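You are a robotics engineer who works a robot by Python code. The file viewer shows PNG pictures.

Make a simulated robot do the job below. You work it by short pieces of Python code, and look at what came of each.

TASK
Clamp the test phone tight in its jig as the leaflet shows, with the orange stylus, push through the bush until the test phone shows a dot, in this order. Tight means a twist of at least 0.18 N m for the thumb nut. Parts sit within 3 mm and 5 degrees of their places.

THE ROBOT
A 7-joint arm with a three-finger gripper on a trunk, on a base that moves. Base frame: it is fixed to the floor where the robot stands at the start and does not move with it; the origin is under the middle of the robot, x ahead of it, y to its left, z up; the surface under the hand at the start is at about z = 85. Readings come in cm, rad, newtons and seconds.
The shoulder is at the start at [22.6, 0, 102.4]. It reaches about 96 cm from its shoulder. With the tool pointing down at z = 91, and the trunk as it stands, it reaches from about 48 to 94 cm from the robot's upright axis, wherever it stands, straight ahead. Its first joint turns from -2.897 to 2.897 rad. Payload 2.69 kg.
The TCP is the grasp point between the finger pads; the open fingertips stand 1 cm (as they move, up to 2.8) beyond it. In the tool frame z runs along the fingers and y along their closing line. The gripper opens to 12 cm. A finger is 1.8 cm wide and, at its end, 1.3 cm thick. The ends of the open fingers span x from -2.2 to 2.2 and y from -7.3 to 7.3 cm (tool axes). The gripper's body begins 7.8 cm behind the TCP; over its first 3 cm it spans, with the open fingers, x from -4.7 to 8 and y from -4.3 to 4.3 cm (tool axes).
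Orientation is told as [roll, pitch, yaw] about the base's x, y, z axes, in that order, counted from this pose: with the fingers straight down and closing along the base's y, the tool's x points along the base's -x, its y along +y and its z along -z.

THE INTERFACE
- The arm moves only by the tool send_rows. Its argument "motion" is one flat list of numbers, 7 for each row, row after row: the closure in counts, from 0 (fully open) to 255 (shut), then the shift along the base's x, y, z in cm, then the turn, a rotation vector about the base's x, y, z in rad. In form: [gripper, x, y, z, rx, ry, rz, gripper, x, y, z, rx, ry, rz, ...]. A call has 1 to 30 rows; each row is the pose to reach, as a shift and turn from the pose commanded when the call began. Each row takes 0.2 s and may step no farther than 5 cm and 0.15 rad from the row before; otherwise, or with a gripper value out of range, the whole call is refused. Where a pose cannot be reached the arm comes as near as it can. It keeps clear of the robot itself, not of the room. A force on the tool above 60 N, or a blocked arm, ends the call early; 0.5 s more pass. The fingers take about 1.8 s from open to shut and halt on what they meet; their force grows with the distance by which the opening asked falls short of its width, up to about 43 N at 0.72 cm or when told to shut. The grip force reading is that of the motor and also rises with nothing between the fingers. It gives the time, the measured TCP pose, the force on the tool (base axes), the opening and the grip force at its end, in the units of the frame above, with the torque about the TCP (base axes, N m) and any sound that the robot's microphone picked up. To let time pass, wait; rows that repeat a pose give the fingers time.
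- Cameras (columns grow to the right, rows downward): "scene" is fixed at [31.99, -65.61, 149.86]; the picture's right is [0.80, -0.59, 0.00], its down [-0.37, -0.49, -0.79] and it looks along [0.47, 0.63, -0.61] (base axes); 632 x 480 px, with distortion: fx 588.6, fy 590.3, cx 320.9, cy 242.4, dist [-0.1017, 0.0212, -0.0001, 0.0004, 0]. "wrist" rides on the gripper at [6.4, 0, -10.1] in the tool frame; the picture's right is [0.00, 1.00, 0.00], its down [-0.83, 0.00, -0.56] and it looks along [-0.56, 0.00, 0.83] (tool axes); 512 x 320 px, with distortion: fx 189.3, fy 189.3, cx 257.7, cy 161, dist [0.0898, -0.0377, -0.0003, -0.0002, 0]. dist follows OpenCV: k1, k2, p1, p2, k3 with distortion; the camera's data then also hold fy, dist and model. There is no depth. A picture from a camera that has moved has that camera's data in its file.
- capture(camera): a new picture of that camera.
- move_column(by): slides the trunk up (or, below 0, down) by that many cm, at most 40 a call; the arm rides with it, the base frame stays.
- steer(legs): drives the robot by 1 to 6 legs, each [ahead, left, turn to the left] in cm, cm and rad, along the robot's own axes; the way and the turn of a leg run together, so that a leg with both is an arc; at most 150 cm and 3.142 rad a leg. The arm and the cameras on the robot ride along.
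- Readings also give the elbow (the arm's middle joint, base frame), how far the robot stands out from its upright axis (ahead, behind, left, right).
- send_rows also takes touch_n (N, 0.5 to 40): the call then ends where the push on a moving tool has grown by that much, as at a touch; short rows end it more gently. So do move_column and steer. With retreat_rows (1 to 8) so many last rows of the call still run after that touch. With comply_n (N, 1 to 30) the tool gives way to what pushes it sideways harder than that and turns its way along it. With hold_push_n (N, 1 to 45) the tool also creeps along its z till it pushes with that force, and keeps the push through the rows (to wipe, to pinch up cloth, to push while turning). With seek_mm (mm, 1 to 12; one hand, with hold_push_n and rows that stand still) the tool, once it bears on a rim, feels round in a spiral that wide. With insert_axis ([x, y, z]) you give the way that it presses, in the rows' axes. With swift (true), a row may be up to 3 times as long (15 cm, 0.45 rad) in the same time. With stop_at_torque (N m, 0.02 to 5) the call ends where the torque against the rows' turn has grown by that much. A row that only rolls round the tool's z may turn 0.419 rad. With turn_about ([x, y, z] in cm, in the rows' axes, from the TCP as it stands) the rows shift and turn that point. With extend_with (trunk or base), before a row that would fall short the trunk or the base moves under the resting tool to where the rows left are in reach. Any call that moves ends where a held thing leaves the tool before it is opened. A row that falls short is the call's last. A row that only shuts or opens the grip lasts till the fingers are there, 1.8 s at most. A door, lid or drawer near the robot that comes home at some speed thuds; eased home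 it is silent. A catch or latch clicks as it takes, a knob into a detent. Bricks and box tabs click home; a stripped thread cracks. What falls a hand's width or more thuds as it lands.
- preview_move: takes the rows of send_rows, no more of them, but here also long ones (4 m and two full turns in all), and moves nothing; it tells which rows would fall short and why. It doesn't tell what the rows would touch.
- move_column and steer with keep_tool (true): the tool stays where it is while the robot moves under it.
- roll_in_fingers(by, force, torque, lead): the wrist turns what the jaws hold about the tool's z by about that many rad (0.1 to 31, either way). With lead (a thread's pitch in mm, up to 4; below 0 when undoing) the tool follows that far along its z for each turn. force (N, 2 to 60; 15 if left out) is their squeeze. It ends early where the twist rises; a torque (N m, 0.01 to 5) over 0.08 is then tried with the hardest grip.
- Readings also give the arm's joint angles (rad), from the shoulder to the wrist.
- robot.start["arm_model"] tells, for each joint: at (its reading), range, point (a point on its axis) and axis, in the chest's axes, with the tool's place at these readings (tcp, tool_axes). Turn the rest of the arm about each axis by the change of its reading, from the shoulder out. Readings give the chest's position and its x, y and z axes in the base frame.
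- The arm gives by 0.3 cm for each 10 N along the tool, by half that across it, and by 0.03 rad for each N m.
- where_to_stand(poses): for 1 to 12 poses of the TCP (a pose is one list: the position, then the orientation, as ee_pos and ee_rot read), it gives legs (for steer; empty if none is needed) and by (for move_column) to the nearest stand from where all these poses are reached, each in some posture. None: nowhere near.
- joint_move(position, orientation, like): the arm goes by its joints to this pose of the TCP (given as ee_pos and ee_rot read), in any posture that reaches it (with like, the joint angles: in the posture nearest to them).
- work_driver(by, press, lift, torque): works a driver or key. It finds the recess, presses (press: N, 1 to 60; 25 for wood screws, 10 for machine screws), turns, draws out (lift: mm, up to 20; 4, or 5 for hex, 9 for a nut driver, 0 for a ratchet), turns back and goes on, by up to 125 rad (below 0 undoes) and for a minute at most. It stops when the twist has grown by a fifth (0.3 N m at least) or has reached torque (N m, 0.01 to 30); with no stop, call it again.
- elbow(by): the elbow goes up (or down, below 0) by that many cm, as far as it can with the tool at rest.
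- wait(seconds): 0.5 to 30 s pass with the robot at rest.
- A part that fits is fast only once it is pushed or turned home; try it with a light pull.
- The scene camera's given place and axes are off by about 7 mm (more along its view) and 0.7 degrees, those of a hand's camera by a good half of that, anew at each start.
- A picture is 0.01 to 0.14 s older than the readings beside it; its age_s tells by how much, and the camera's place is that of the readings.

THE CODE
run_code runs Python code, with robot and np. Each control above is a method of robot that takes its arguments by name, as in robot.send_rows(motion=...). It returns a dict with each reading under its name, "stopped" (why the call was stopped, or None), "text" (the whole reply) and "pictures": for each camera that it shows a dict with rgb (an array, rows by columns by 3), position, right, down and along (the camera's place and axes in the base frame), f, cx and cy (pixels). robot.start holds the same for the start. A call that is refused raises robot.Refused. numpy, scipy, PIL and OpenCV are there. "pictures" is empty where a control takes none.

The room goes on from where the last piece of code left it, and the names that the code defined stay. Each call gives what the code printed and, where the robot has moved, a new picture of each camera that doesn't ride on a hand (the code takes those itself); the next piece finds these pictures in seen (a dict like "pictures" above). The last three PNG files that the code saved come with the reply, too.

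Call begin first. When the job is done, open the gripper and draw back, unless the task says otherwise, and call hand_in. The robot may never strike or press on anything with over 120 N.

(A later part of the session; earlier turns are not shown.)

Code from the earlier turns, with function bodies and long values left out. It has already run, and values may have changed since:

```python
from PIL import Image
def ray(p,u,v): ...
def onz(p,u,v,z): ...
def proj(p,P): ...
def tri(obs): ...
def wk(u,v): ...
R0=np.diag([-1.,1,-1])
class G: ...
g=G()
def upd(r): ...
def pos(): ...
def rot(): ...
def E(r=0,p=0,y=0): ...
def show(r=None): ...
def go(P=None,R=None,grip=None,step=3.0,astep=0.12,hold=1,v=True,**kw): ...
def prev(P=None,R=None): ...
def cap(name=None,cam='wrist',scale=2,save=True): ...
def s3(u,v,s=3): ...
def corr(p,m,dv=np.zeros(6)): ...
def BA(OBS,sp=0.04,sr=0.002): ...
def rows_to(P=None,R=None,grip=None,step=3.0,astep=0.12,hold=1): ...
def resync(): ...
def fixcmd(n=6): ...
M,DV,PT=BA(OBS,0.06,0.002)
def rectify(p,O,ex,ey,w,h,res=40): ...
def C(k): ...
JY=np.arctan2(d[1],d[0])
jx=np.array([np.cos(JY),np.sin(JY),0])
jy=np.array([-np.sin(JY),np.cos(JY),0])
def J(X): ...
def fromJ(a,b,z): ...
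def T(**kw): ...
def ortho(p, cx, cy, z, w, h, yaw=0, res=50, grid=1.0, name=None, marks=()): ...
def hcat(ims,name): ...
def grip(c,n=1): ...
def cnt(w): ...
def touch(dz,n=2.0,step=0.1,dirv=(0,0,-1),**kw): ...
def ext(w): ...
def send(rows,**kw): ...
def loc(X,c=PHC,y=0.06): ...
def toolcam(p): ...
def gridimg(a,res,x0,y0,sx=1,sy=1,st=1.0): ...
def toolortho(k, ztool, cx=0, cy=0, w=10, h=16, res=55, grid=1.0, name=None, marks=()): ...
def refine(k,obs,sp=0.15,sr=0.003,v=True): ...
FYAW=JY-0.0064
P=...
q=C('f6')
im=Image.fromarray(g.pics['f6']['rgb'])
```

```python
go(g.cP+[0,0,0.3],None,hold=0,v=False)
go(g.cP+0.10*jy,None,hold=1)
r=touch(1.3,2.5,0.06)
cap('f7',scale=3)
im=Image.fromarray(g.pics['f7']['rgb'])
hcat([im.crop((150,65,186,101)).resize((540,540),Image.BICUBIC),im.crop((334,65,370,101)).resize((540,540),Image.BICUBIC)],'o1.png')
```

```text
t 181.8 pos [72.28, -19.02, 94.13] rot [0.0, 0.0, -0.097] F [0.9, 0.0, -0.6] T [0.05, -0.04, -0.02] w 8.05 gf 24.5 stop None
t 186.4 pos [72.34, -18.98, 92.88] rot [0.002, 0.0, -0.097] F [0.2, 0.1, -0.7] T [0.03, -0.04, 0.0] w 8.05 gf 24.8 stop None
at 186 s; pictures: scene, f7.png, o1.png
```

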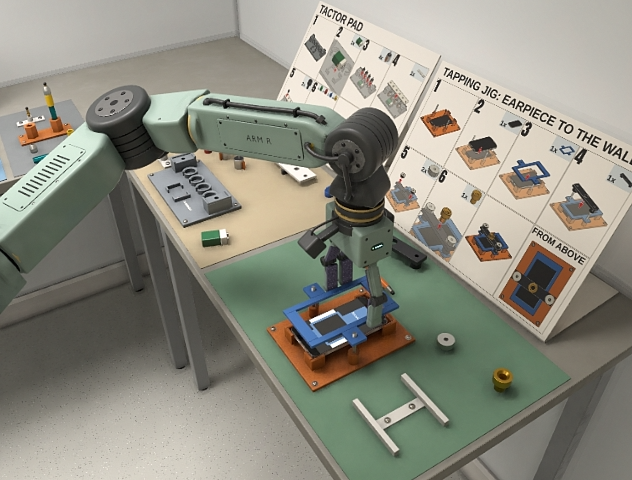

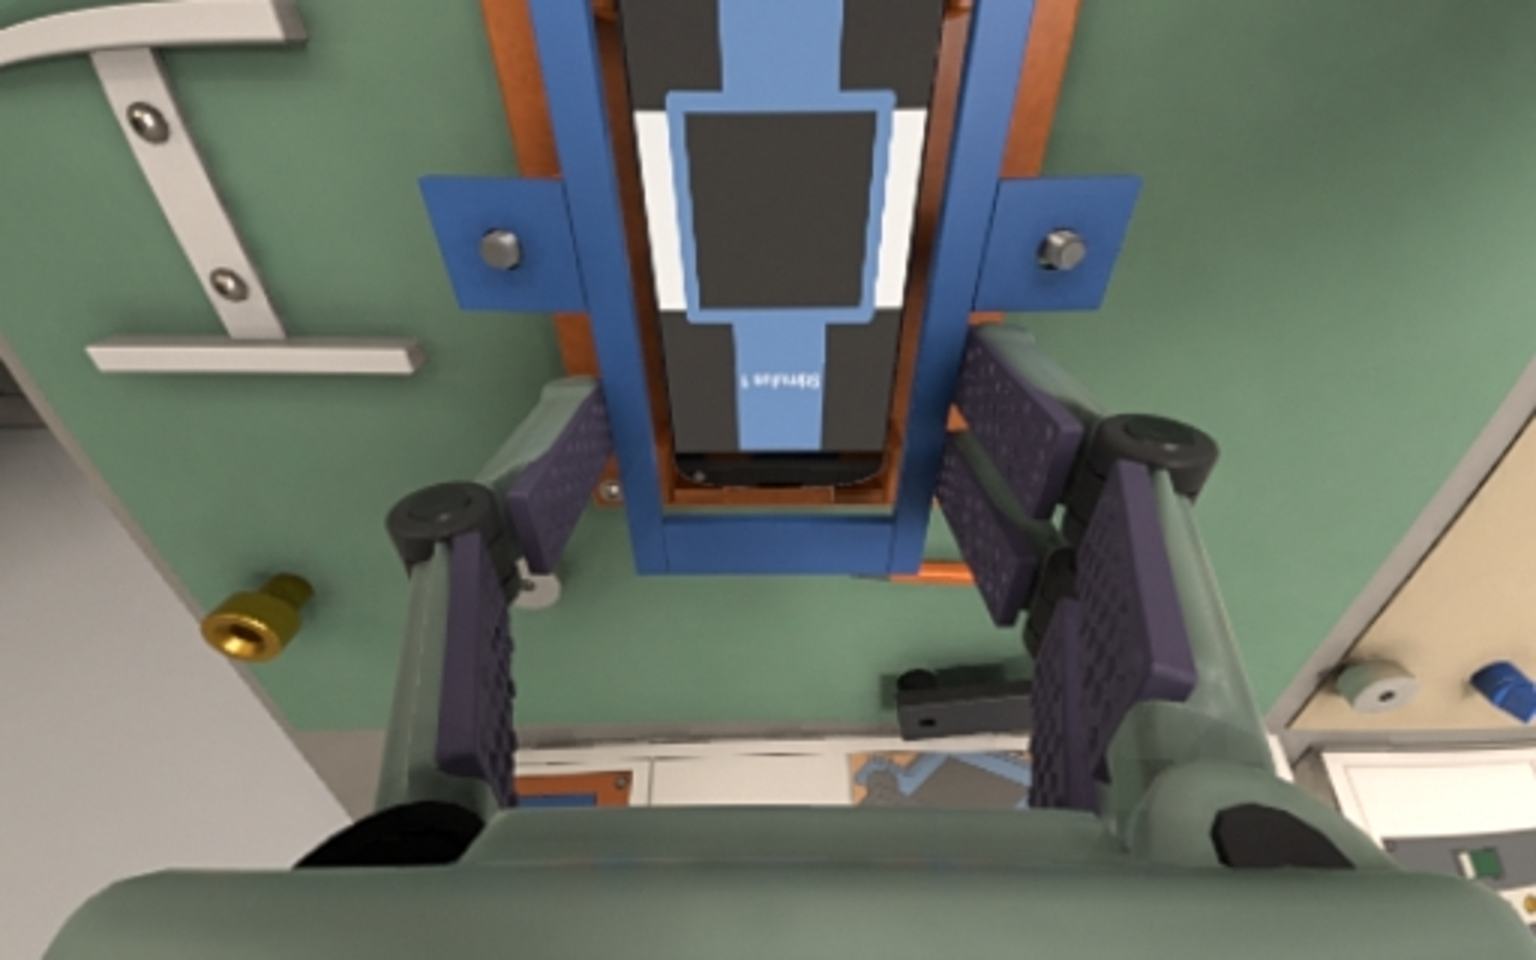

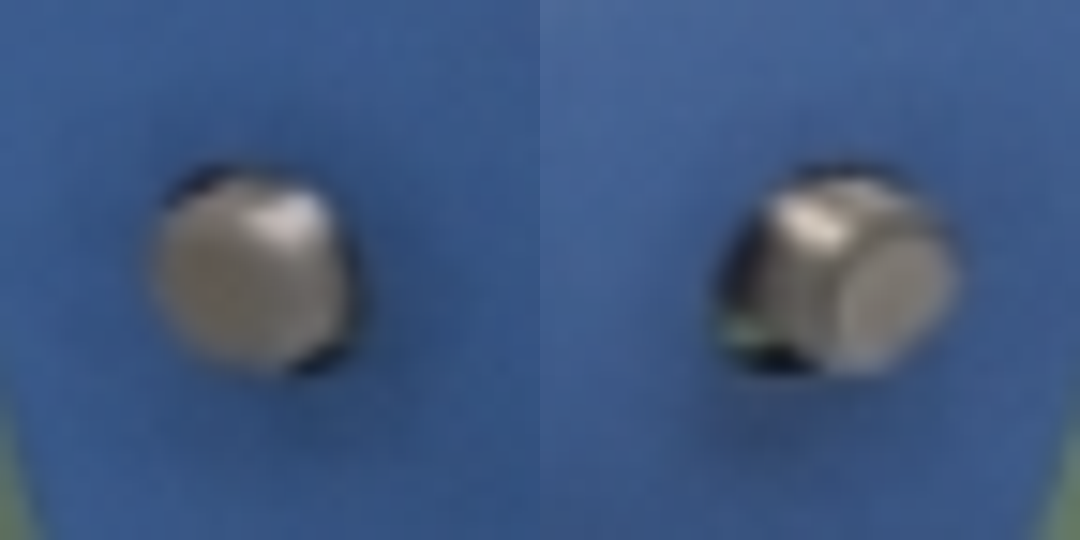

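```python
go(g.cP+0.03*jy,None,hold=0,v=False)
r=touch(2.0,3.5,0.15)
if not r['stopped']: r=touch(1.0,3.0,0.06)
print(g.cP)
cap('f8',scale=3)
```

```text
t 187.7 pos [72.14, -19.01, 92.84] rot [0.002, 0.0, -0.097] F [-0.4, 0.4, 0.4] T [0.02, 0.02, -0.03] w 8.05 gf 25.0 stop stopped in row 3: the force on the tool changed by as much as was asked; the commanded pose now lies on the row's line, as far along as the tool got
[ 72.196 -18.934  92.84 ]
at 188 s; pictures: scene, f8.png
```

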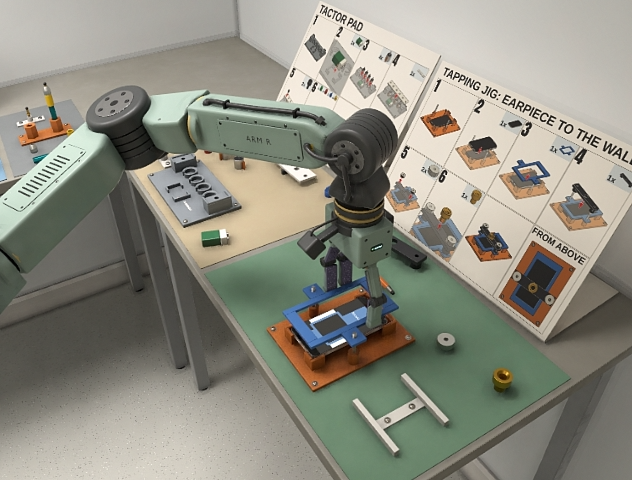

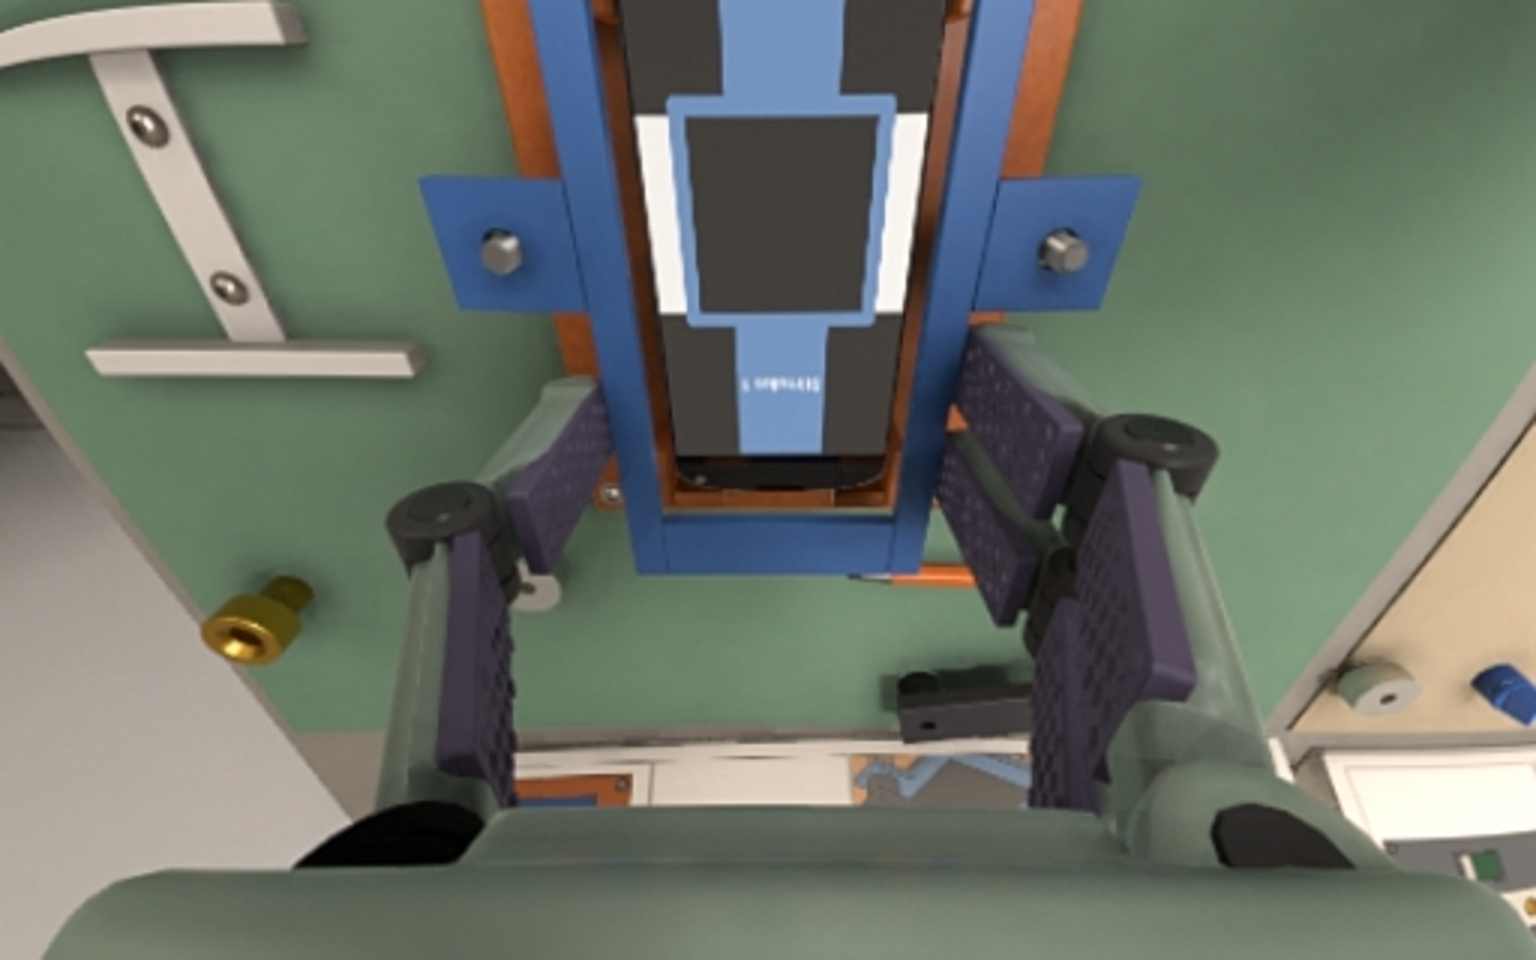

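```python
go(g.cP+0.07*jx+0.03*jy+[0,0,0.05],None,hold=1)
for i in range(3):
    r=touch(0.8,3.5,0.08)
    p=cap(f'f9{i}',save=False)
    if r['stopped']: break
im=Image.fromarray(p['rgb']); im.resize((1536,960),Image.BICUBIC).save('f9.png')
print(g.cP)
```

```text
t 188.2 pos [72.29, -18.95, 92.74] rot [0.0, 0.0, -0.097] F [0.2, -0.2, -0.3] T [-0.01, 0.01, -0.02] w 8.05 gf 24.4 stop None
t 190.4 pos [72.29, -18.91, 92.17] rot [0.002, 0.0, -0.097] F [0.3, -0.2, -0.5] T [0.02, -0.04, -0.03] w 8.05 gf 24.8 stop None
t 192.9 pos [72.36, -18.88, 91.27] rot [0.0, 0.002, -0.097] F [-2.4, -1.0, -0.6] T [-0.02, 0.0, 0.06] w 8.05 gf 24.3 stop None
t 195.3 pos [72.27, -18.86, 90.39] rot [0.002, 0.0, -0.097] F [-0.2, -0.5, -0.3] T [0.02, -0.01, 0.02] w 8.05 gf 24.5 stop None
[ 72.268 -18.911  90.49 ]
at 195 s; pictures: scene, f9.png
```

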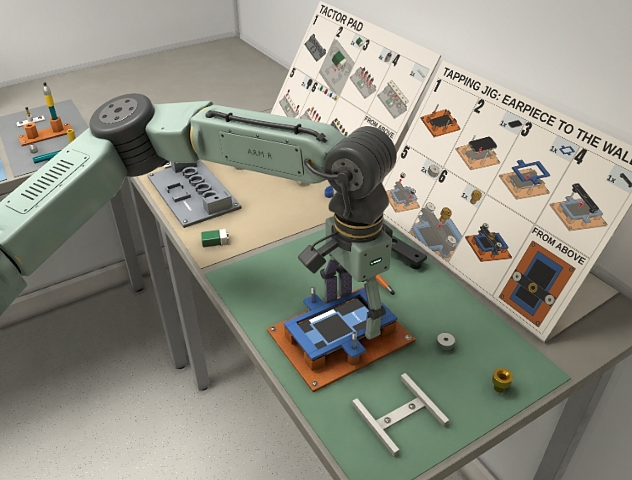

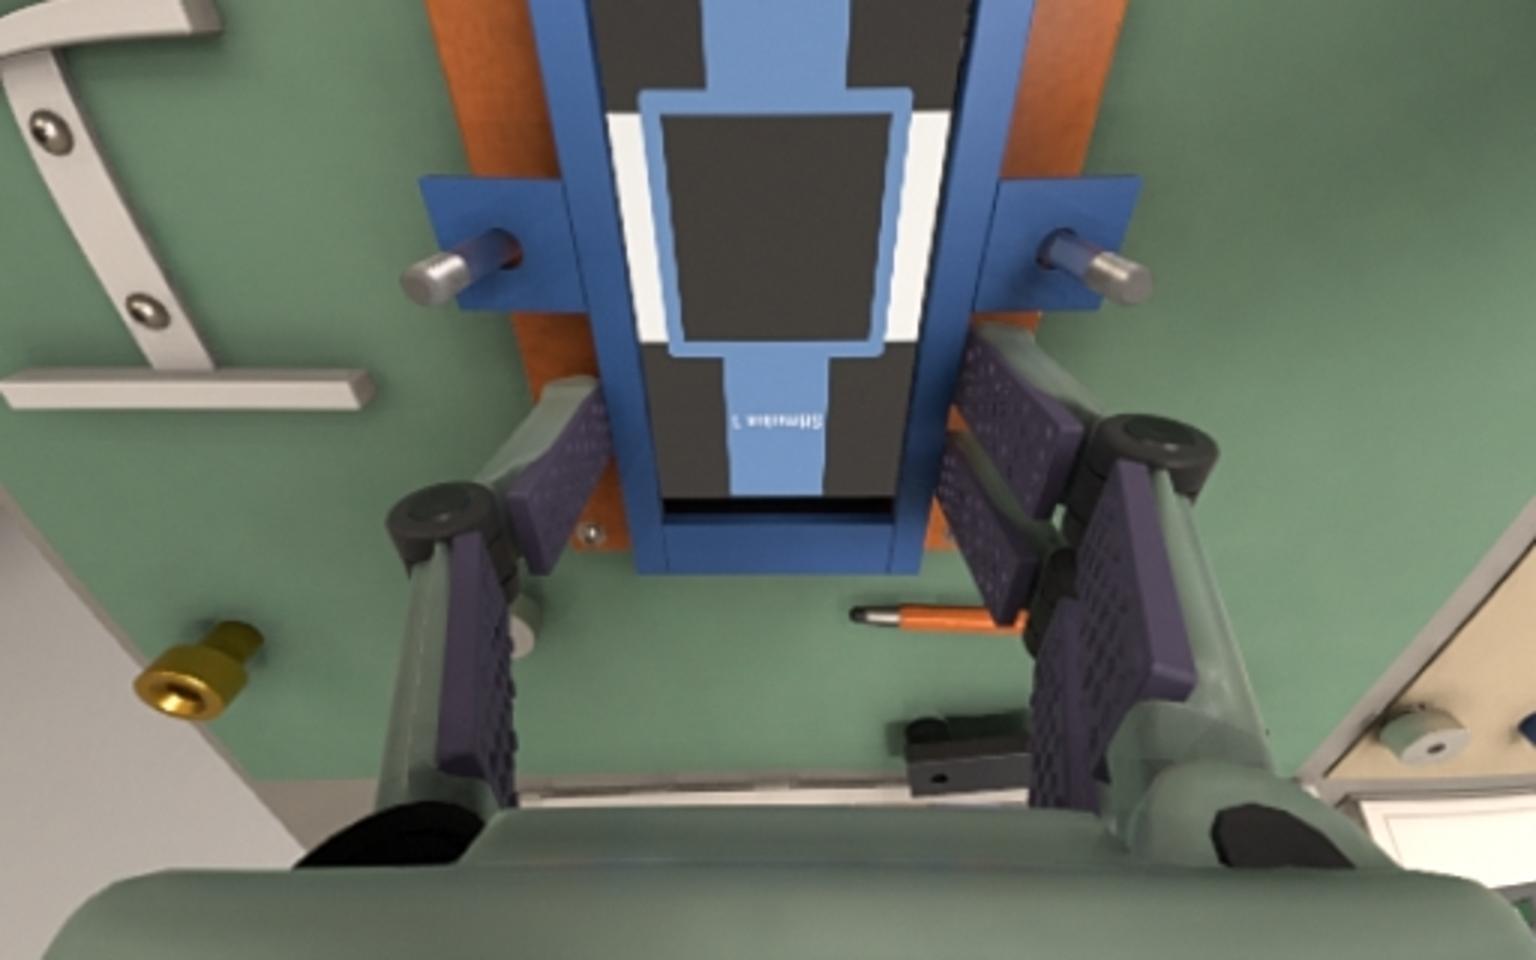

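```python
r=touch(0.6,3.0,0.05); print(g.cP)
grip(cnt(9.0),2)
go(g.cP+[0,0,6],None,step=1.5,hold=0)
grip(0,1)
go(fromJ(-2,0,97),E(y=JY),hold=2); cap('f10',scale=3)
BC=(PT['b1']+PT['b2'])/2; d=PT['b2']-PT['b1']; BY=np.arctan2(d[1],d[0])-np.pi/2; print(BC,BY,np.linalg.norm(d))
go([87,-8.6,96],E(y=BY),hold=2); cap('b1',scale=3)
ortho(C('b1'),BC[0],BC[1],87.4,16,8,BY,res=80,name='o1.png')
```

```text
t 197.8 pos [72.23, -18.9, 90.1] rot [0.002, 0.0, -0.097] F [-0.1, -0.9, -0.1] T [-0.01, -0.02, -0.05] w 8.05 gf 24.6 stop stopped in row 10: the force on the tool changed by as much as was asked; the commanded pose now lies on the row's line, as far along as the tool got
[ 72.268 -18.911  90.1  ]
t 199.7 pos [72.33, -19.13, 96.12] rot [0.002, -0.001, -0.097] F [0.5, 0.0, -0.2] T [0.01, -0.01, 0.05] w 9.06 gf 0.1 stop None
t 201.5 pos [67.74, -18.67, 96.77] rot [0.002, -0.003, -0.091] F [-0.1, -0.5, -0.4] T [-0.02, 0.0, -0.02] w 12.0 gf 0.2 stop None
[89.502 -8.404 87.4  ] 0.10226200042889699 10.875678171481384
t 203.6 pos [87.29, -8.75, 96.12] rot [0.004, 0.002, 0.103] F [0.2, -1.0, 0.7] T [0.02, -0.02, 0.02] w 12.0 gf 0.1 stop None
at 204 s; pictures: scene, f10.png, b1.png, o1.png
```

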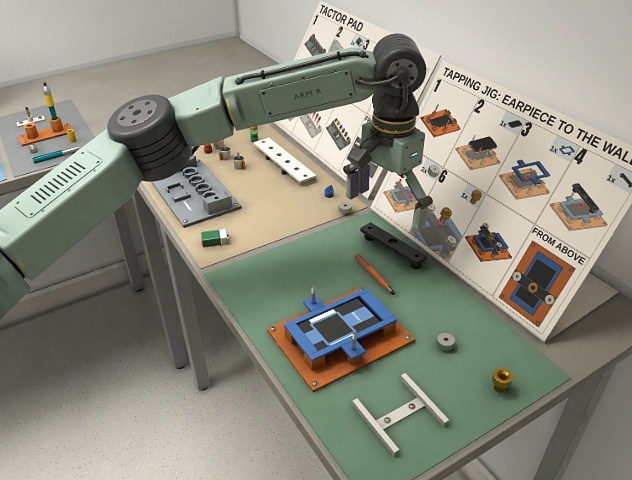

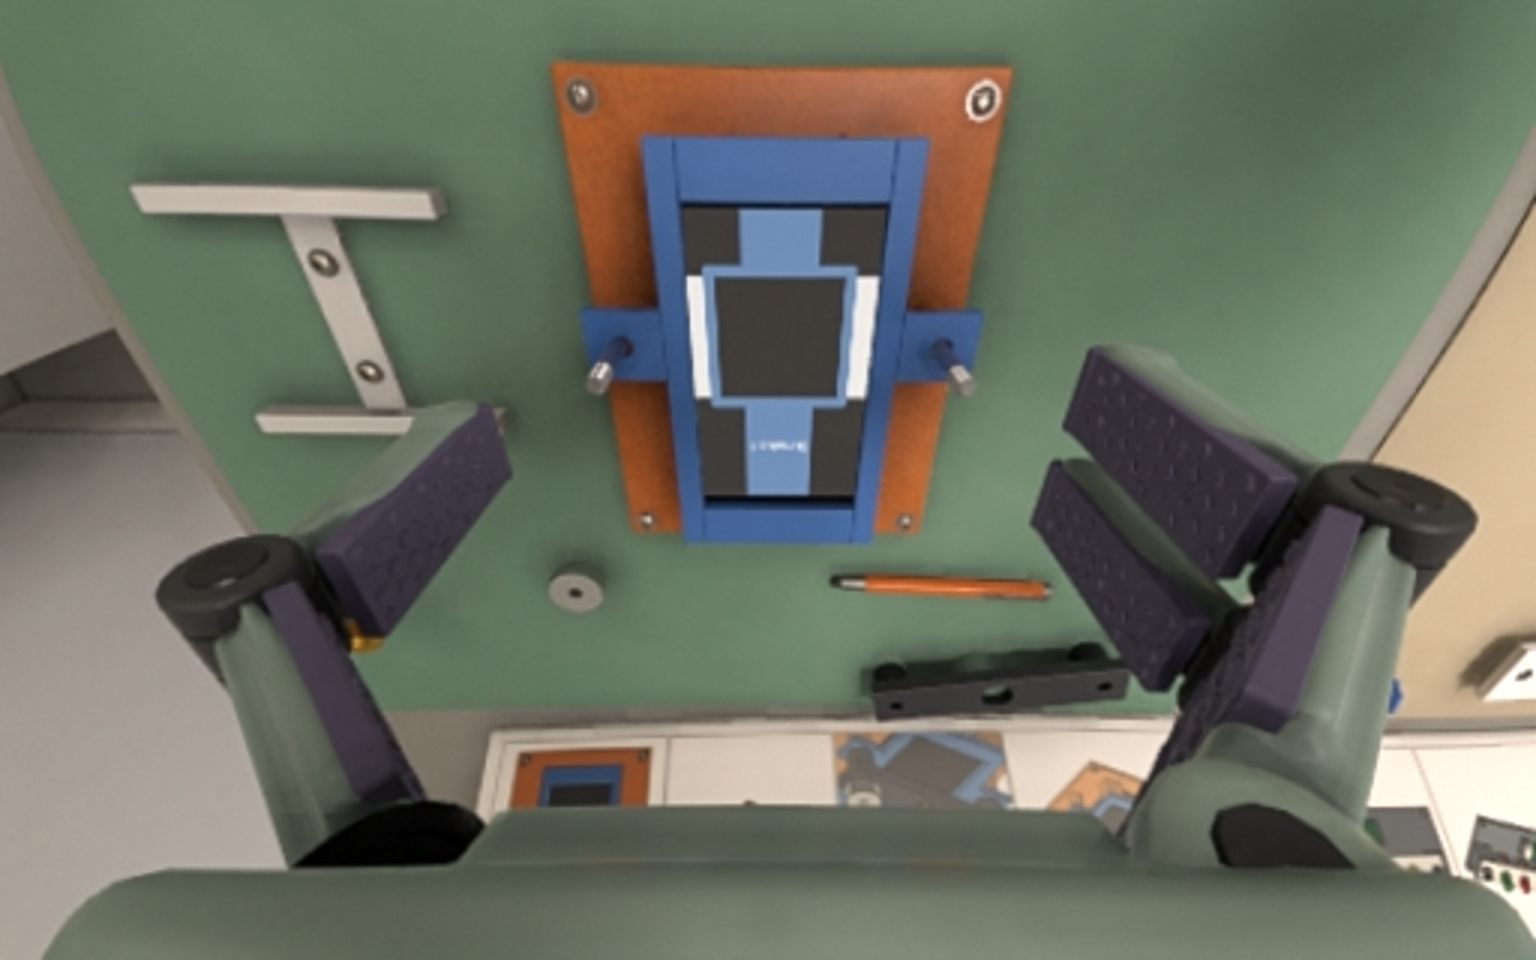

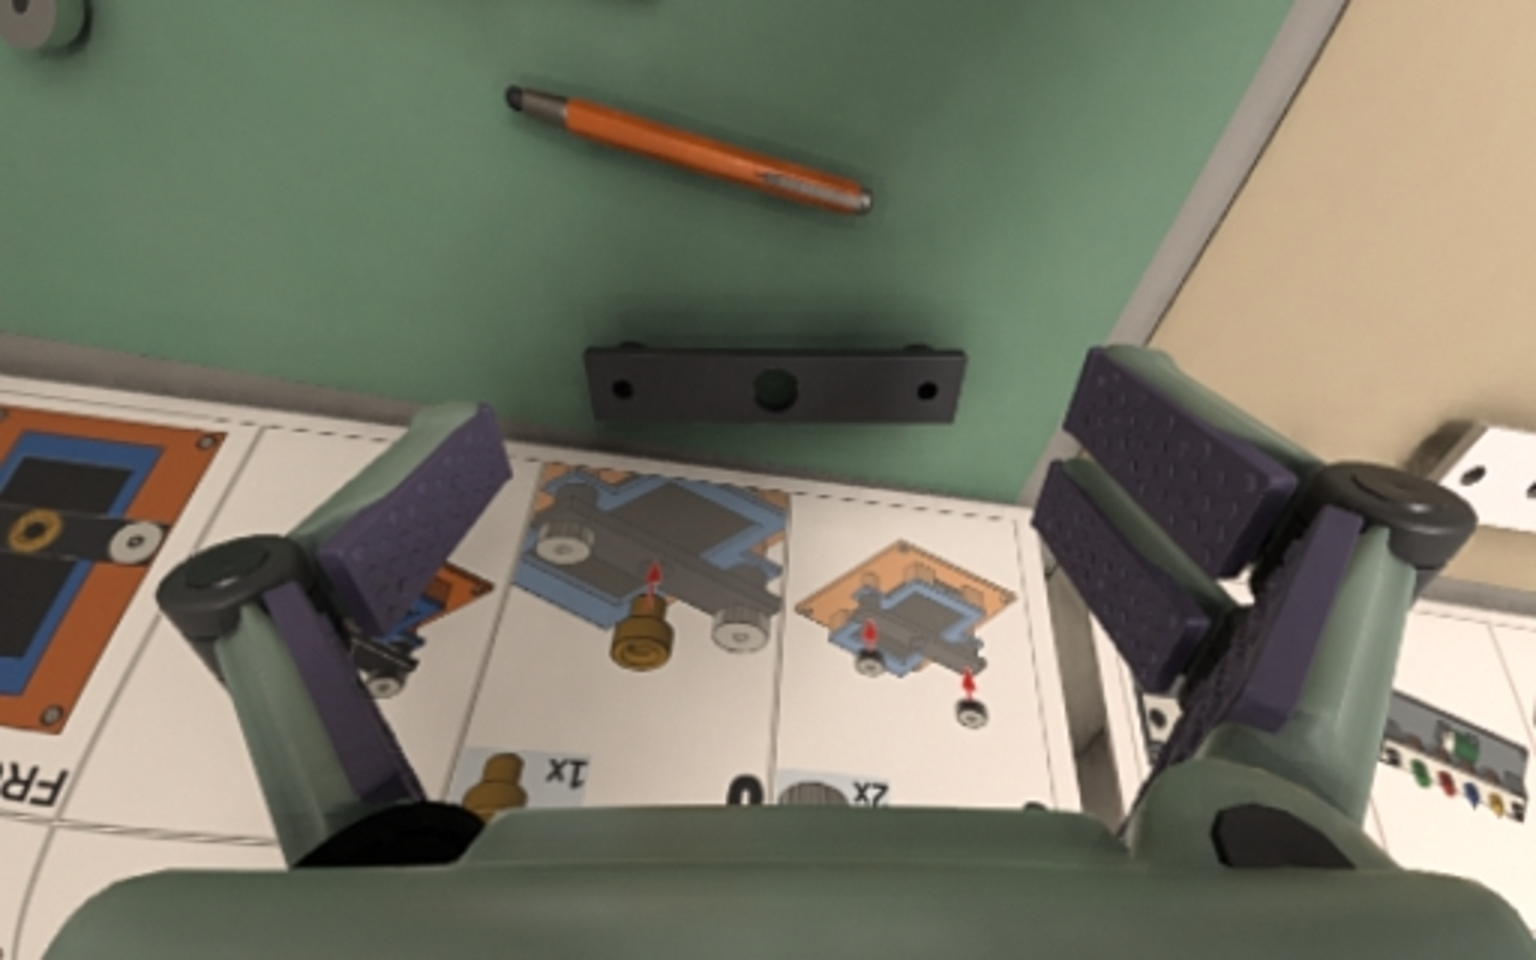

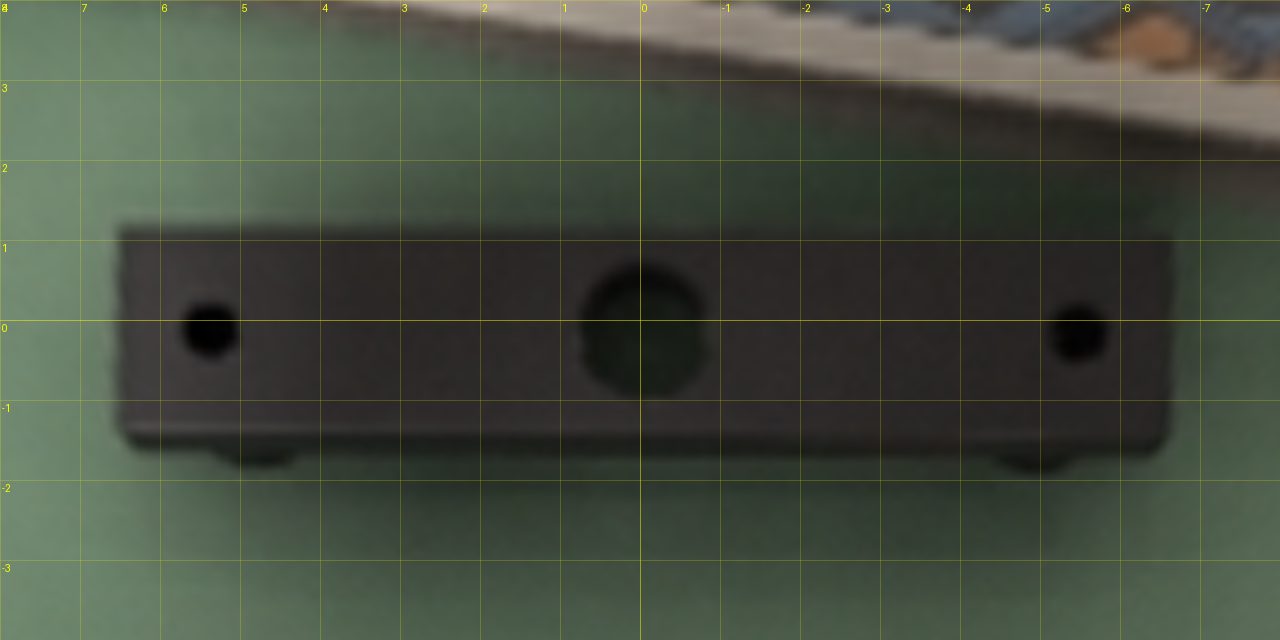

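```python
go([84,-8.5,98],E(y=-0.7),hold=0,v=False)
grip(cnt(4.2),1)
BYT=BY-np.pi/2
go([86,-8.45,96],E(y=BYT),hold=0,v=False)
prev([89.4,-8.45,89],E(y=BYT))
go([89.4,-8.45,92.5],E(y=BYT),hold=2,step=1.5); print(g.last['joint angles'])
cap('b2',scale=3)
toolortho('b2',92.5-87.4,w=8,h=16,res=55,name='o1.png')
```

```text
every row is in reach
t 209.9 pos [89.39, -8.62, 92.59] rot [0.0, -0.004, -1.47] F [0.3, -0.5, 0.9] T [-0.01, 0.01, -0.01] w 4.26 gf 0.1 stop None
[-0.288, 1.752, 1.456, 0.815, -1.628, -1.777, 0.925]
at 210 s; pictures: scene, b2.png, o1.png
```

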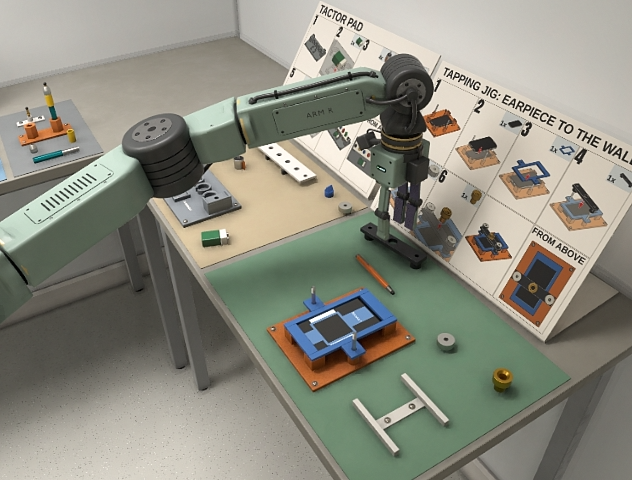

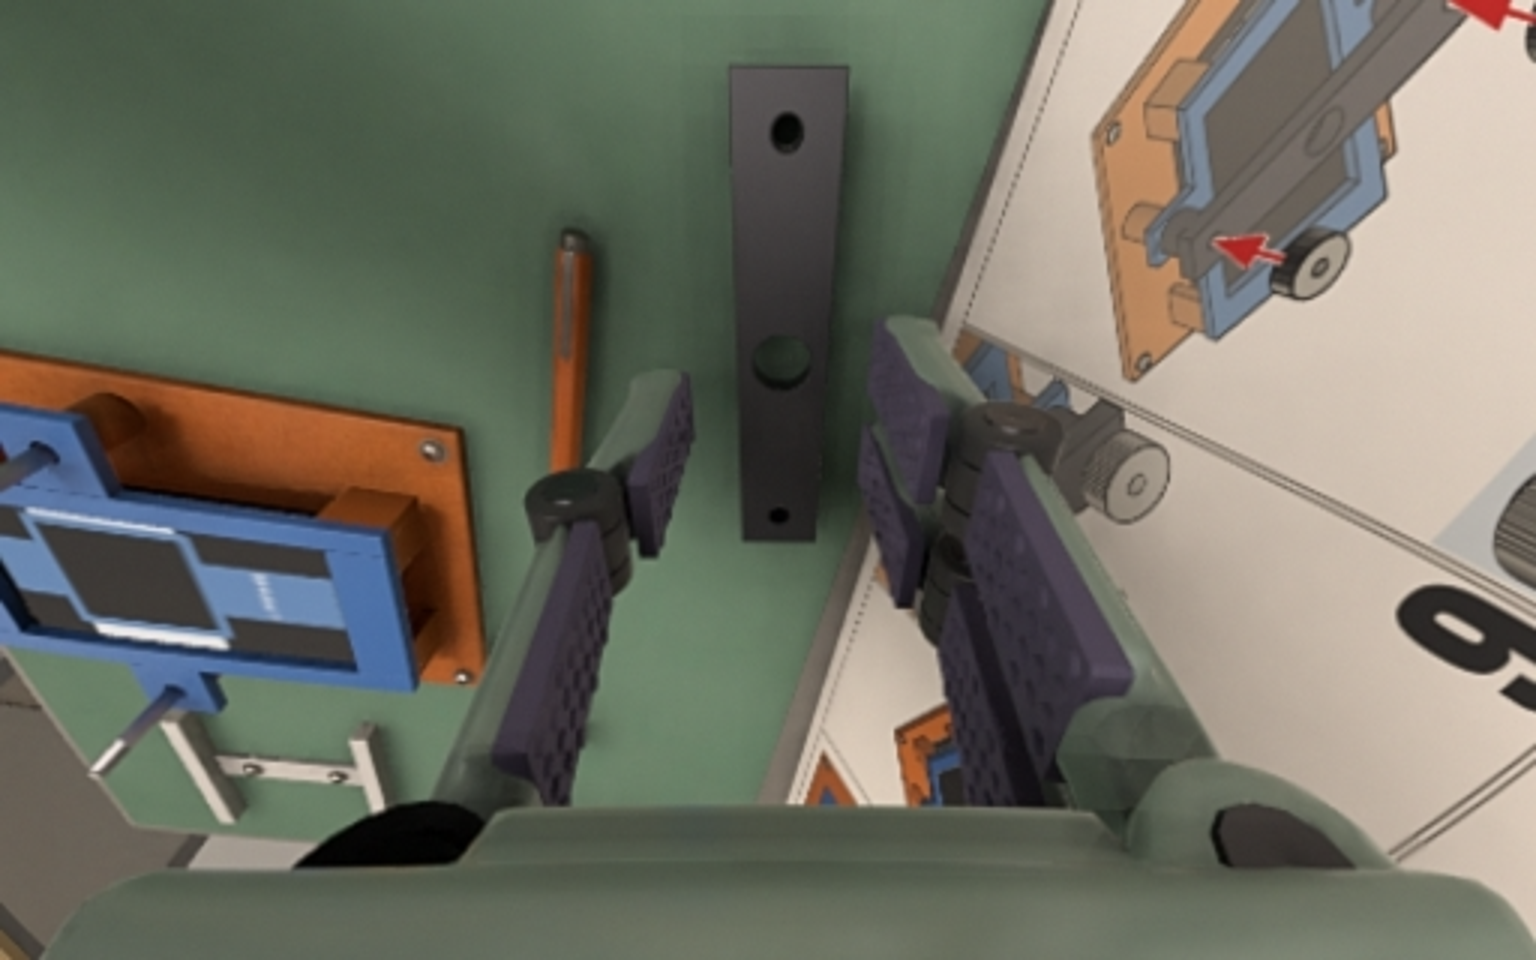

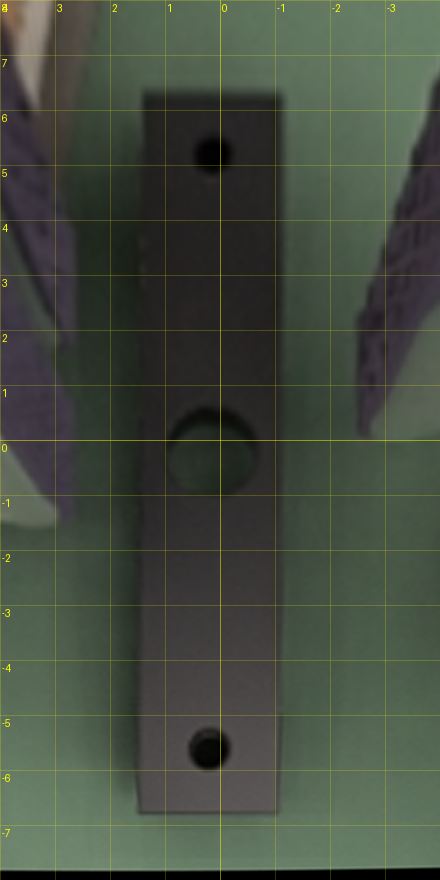

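```python
def tf(yaw): return np.array([np.cos(yaw),np.sin(yaw),0]),np.array([-np.sin(yaw),np.cos(yaw),0])
a,b=tf(BYT)
P1=g.cP+0.14*b-0.15*a; P1[2]=89.0
go(g.cP+0.14*b-0.15*a,E(y=BYT-0.004),hold=0,v=False)
r=go(P1,None,step=0.5,hold=1,touch_n=3.5)
for w in (3.0,1.95):
    r=grip(cnt(w),3); show(r)
zg=pos()[2]; cap('b3',save=False)
r=go(g.cP+[0,0,1.0],None,step=0.25,hold=3); print(r.get('mean force'))
cap('b4',scale=3)
hcat([toolortho(k,zg-87.4,w=6,h=16,res=60) for k in ('b3','b4')],'o1.png')
```

```text
t 212.2 pos [89.67, -8.55, 89.1] rot [-0.001, -0.001, -1.467] F [-0.3, 0.7, -0.2] T [0.0, 0.03, -0.01] w 4.26 gf 0.0 stop None
t 213.2 pos [89.67, -8.55, 89.12] rot [-0.001, -0.001, -1.467] F [-0.8, -0.3, -0.5] T [-0.02, 0.0, 0.0] w 3.02 gf 0.1 stop None
t 214.6 pos [89.67, -8.55, 89.12] rot [0.001, -0.001, -1.467] F [0.6, 0.2, 0.5] T [-0.04, 0.0, -0.03] w 2.61 gf 32.5 stop None
t 216.1 pos [89.62, -8.28, 90.03] rot [-0.001, -0.001, -1.467] F [0.1, 0.4, -0.1] T [0.02, -0.02, 0.01] w 2.61 gf 32.8 stop None
[-0.31, 0.03, -0.38]
at 216 s; pictures: scene, b4.png, o1.png
```

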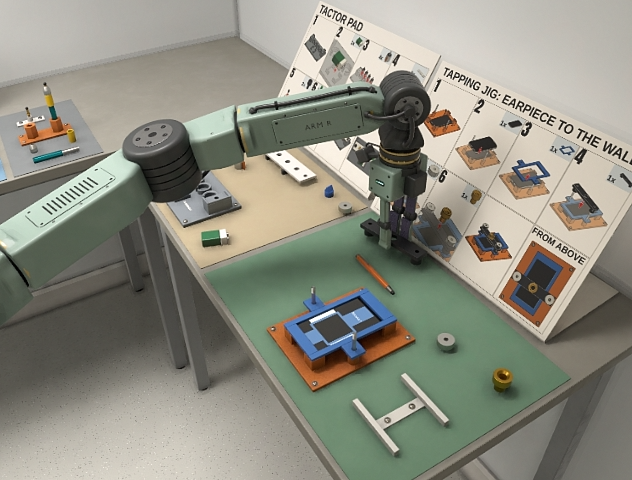

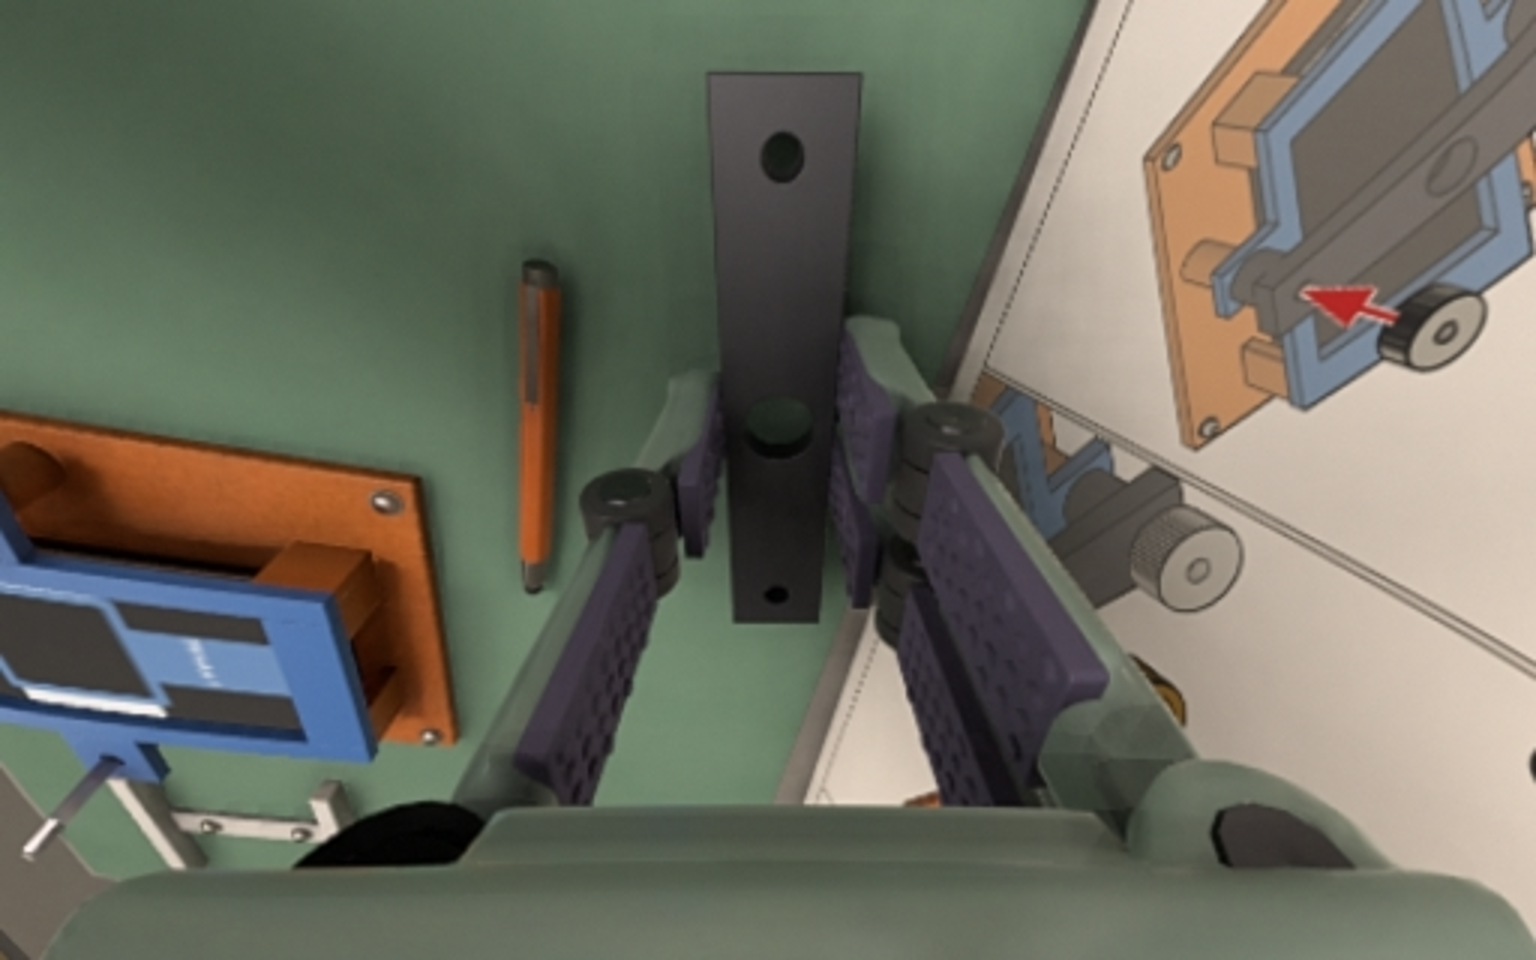

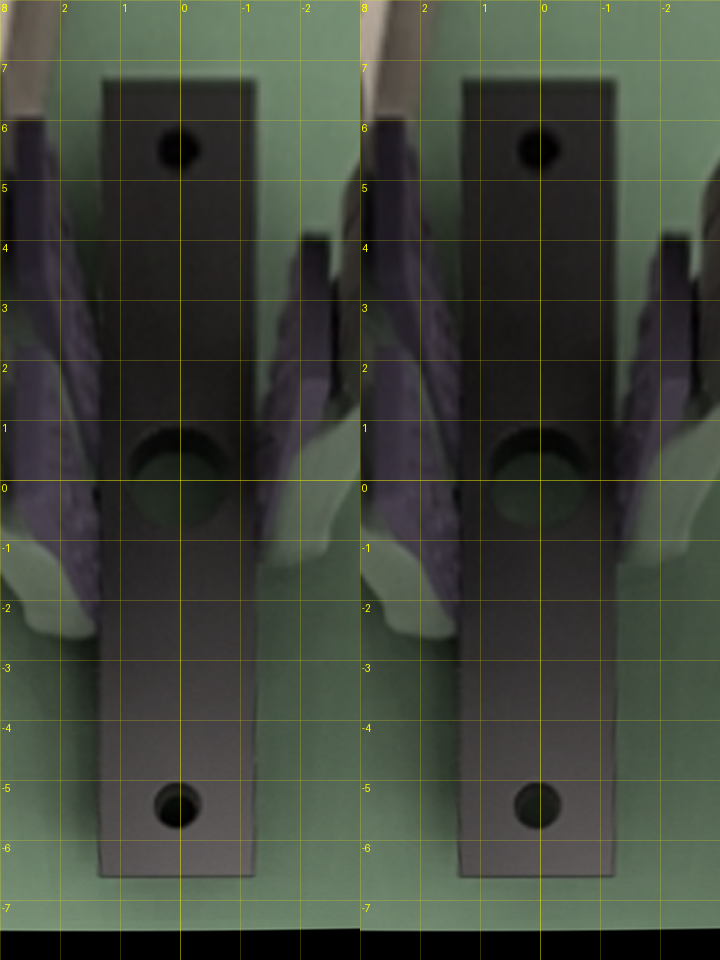

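```python
go([g.cP[0]-0.5,g.cP[1],97.5],None,step=1.5,hold=0)
BYJ=JY-np.pi/2+0.001
a,b=tf(BYJ)
tp=fromJ(-1.27,0.04,97.5)-0.03*a-0.04*b
go(tp,E(y=BYJ),step=1.5,hold=1)
tp[2]=95.9
go(tp,E(y=BYJ),step=0.4,hold=2)
cap('b5',scale=3)
```

```text
t 217.8 pos [88.93, -8.36, 97.46] rot [0.001, -0.002, -1.469] F [-0.8, 0.0, -0.6] T [0.01, -0.03, 0.0] w 2.61 gf 32.7 stop None
t 221.6 pos [68.35, -18.39, 97.41] rot [0.0, -0.007, -1.658] F [-0.3, 0.6, -0.4] T [0.03, -0.02, -0.02] w 2.61 gf 32.6 stop None
t 222.9 pos [68.49, -18.43, 95.9] rot [0.0, -0.007, -1.658] F [-0.1, -0.5, -0.5] T [0.0, -0.04, -0.01] w 2.61 gf 33.0 stop None
at 223 s; pictures: scene, b5.png
```

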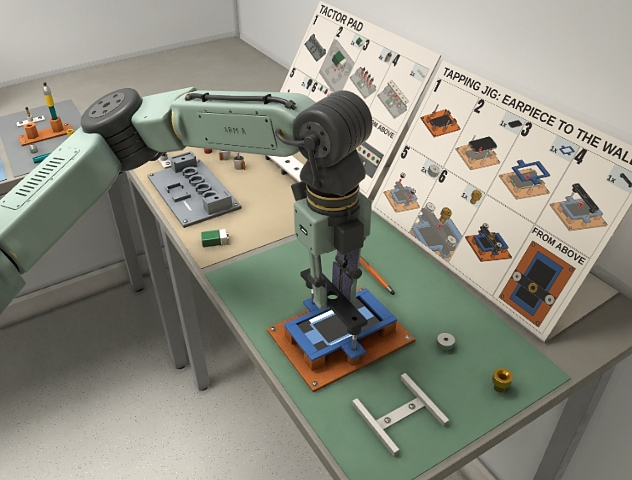

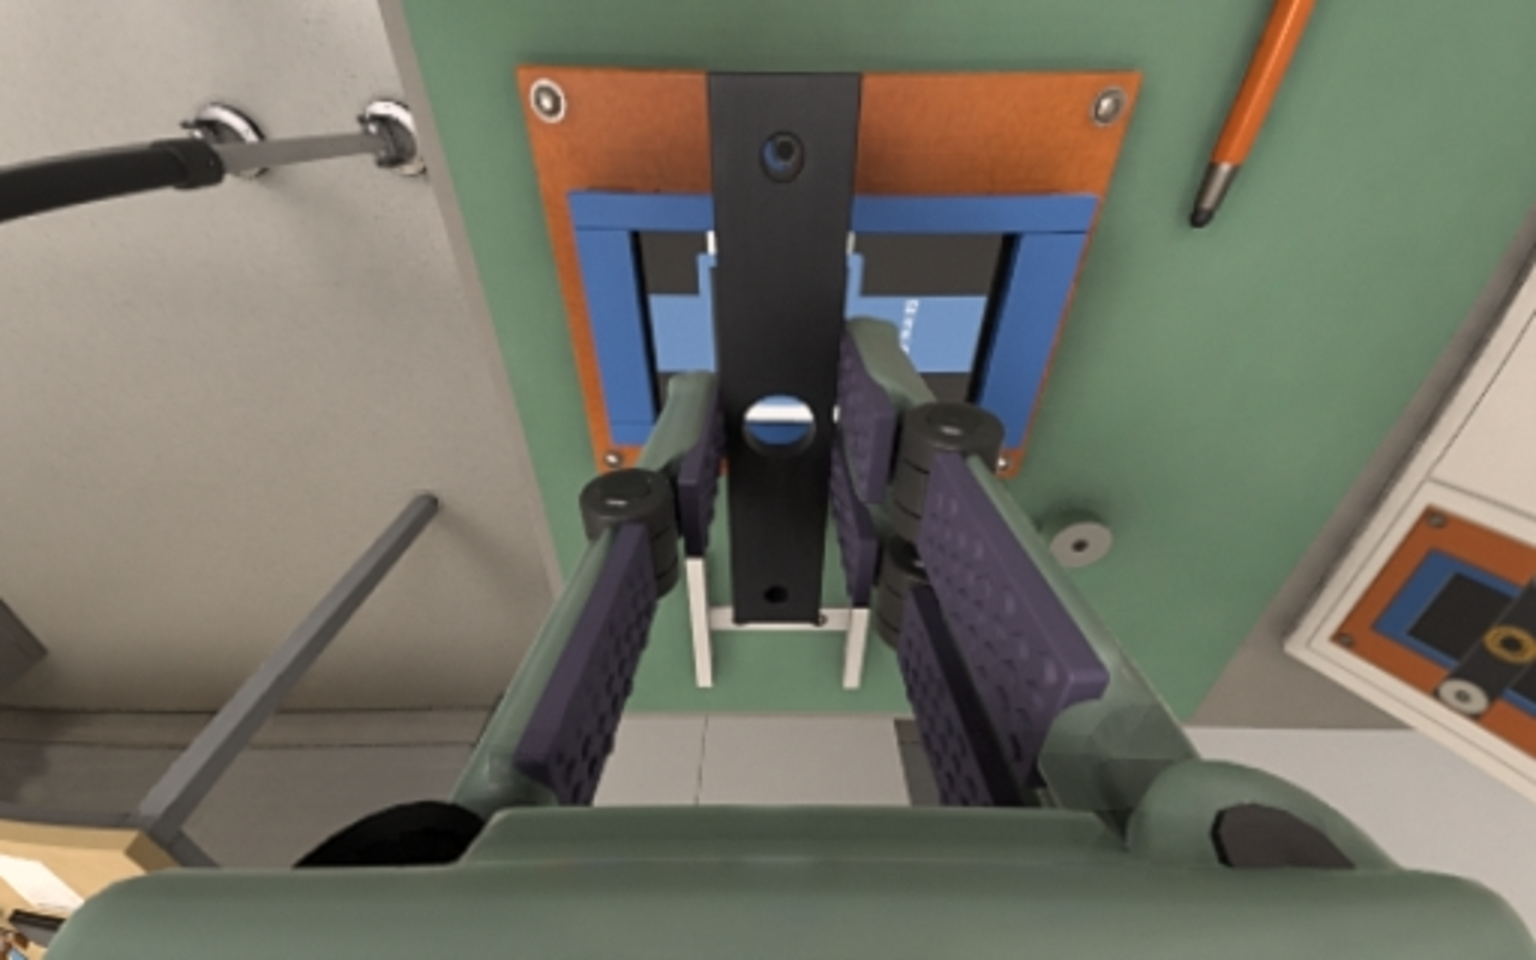

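```python
P,Rr=refine('b5',dict(sNL=(547,100),sFL=(1108,105),sNR=(614,459),cNL=(515,66),cFL=(1145,73),nut1=(1080,545),cFR=(1019,476)))
q=C('b5')
for z in (P[2]-1.62,P[2]-3.9):
    print(J(onz(q,*s3(782,156),z)),J(onz(q,*s3(776,594),z)))
Rt=Rr.as_matrix()@R0
for xx in (5.42,-5.47): print('foot',J(P+Rt@np.array([xx,0.04,3.9])))
print('stud tip',J(onz(q,*s3(786,150),91.45)))
im=Image.fromarray(g.pics['b5']['rgb'])
im.crop((243,34,279,70)).resize((720,720),Image.BICUBIC).point(lambda v:min(255,v*2)).save('o1.png')
```

```text
b5 rms 0.5360112648398428 dv [-0.106 -0.009  0.002 -0.001  0.002 -0.001] TCP [ 68.318 -18.539  95.846] inJ [-1.413  0.051 95.846] rot [-0.002 -0.005 -1.659] yaw-JY -1.5665 | cmd [ 68.422 -18.529  95.9  ] diff [-0.104 -0.01  -0.054]
[-1.403  5.507 94.226] [-1.375 -5.364 94.226]
[-1.37   5.315 91.946] [-1.336 -7.655 91.946]
foot [-1.403  5.45  91.918]
foot [-1.356 -5.439 91.974]
stud tip [-1.277  5.384 91.45 ]
at 223 s; pictures: o1.png
```

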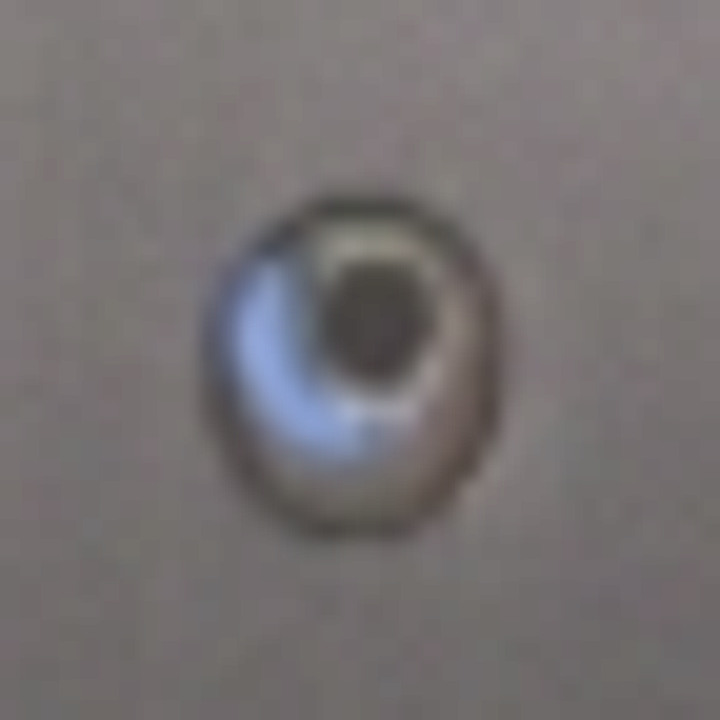

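```python
go(g.cP+0.10*jx-0.03*jy,E(y=BYJ-0.003,p=0.002),hold=1)
for i in range(5):
    r=touch(0.8,3.5,0.07)
    if r['stopped']: break
p=cap('b6',scale=3); print(g.cP)
Image.fromarray(p['rgb']).crop((243,34,279,70)).resize((720,720),Image.BICUBIC).point(lambda v:min(255,v*2)).save('o1.png')
```

```text
t 223.6 pos [68.67, -18.62, 95.95] rot [0.002, 0.002, -1.668] F [0.3, -0.7, -0.7] T [0.03, -0.01, -0.03] w 2.61 gf 32.9 stop None
t 226.4 pos [68.46, -18.65, 95.06] rot [0.0, 0.0, -1.665] F [-2.0, 1.8, -0.1] T [0.04, 0.02, 0.06] w 2.61 gf 32.1 stop None
t 229.0 pos [68.62, -18.67, 94.32] rot [0.002, -0.002, -1.665] F [0.1, -0.3, 0.0] T [0.0, 0.03, 0.0] w 2.61 gf 32.4 stop None
t 231.6 pos [68.56, -18.62, 93.56] rot [0.002, -0.002, -1.665] F [0.1, -0.3, -0.4] T [-0.02, 0.0, 0.02] w 2.61 gf 32.5 stop None
t 234.3 pos [68.46, -18.67, 92.8] rot [0.002, -0.002, -1.665] F [-0.4, 0.1, -0.4] T [0.04, 0.01, -0.01] w 2.61 gf 32.3 stop None
t 237.5 pos [68.5, -18.6, 92.1] rot [0.001, -0.002, -1.664] F [-0.1, -0.3, 0.3] T [-0.03, -0.02, 0.03] w 2.61 gf 32.8 stop stopped in row 12: the force on the tool changed by as much as was asked; the commanded pose now lies on the row's line, as far along as the tool got
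[ 68.519 -18.568  92.1  ]
at 237 s; pictures: scene, b6.png, o1.png
```

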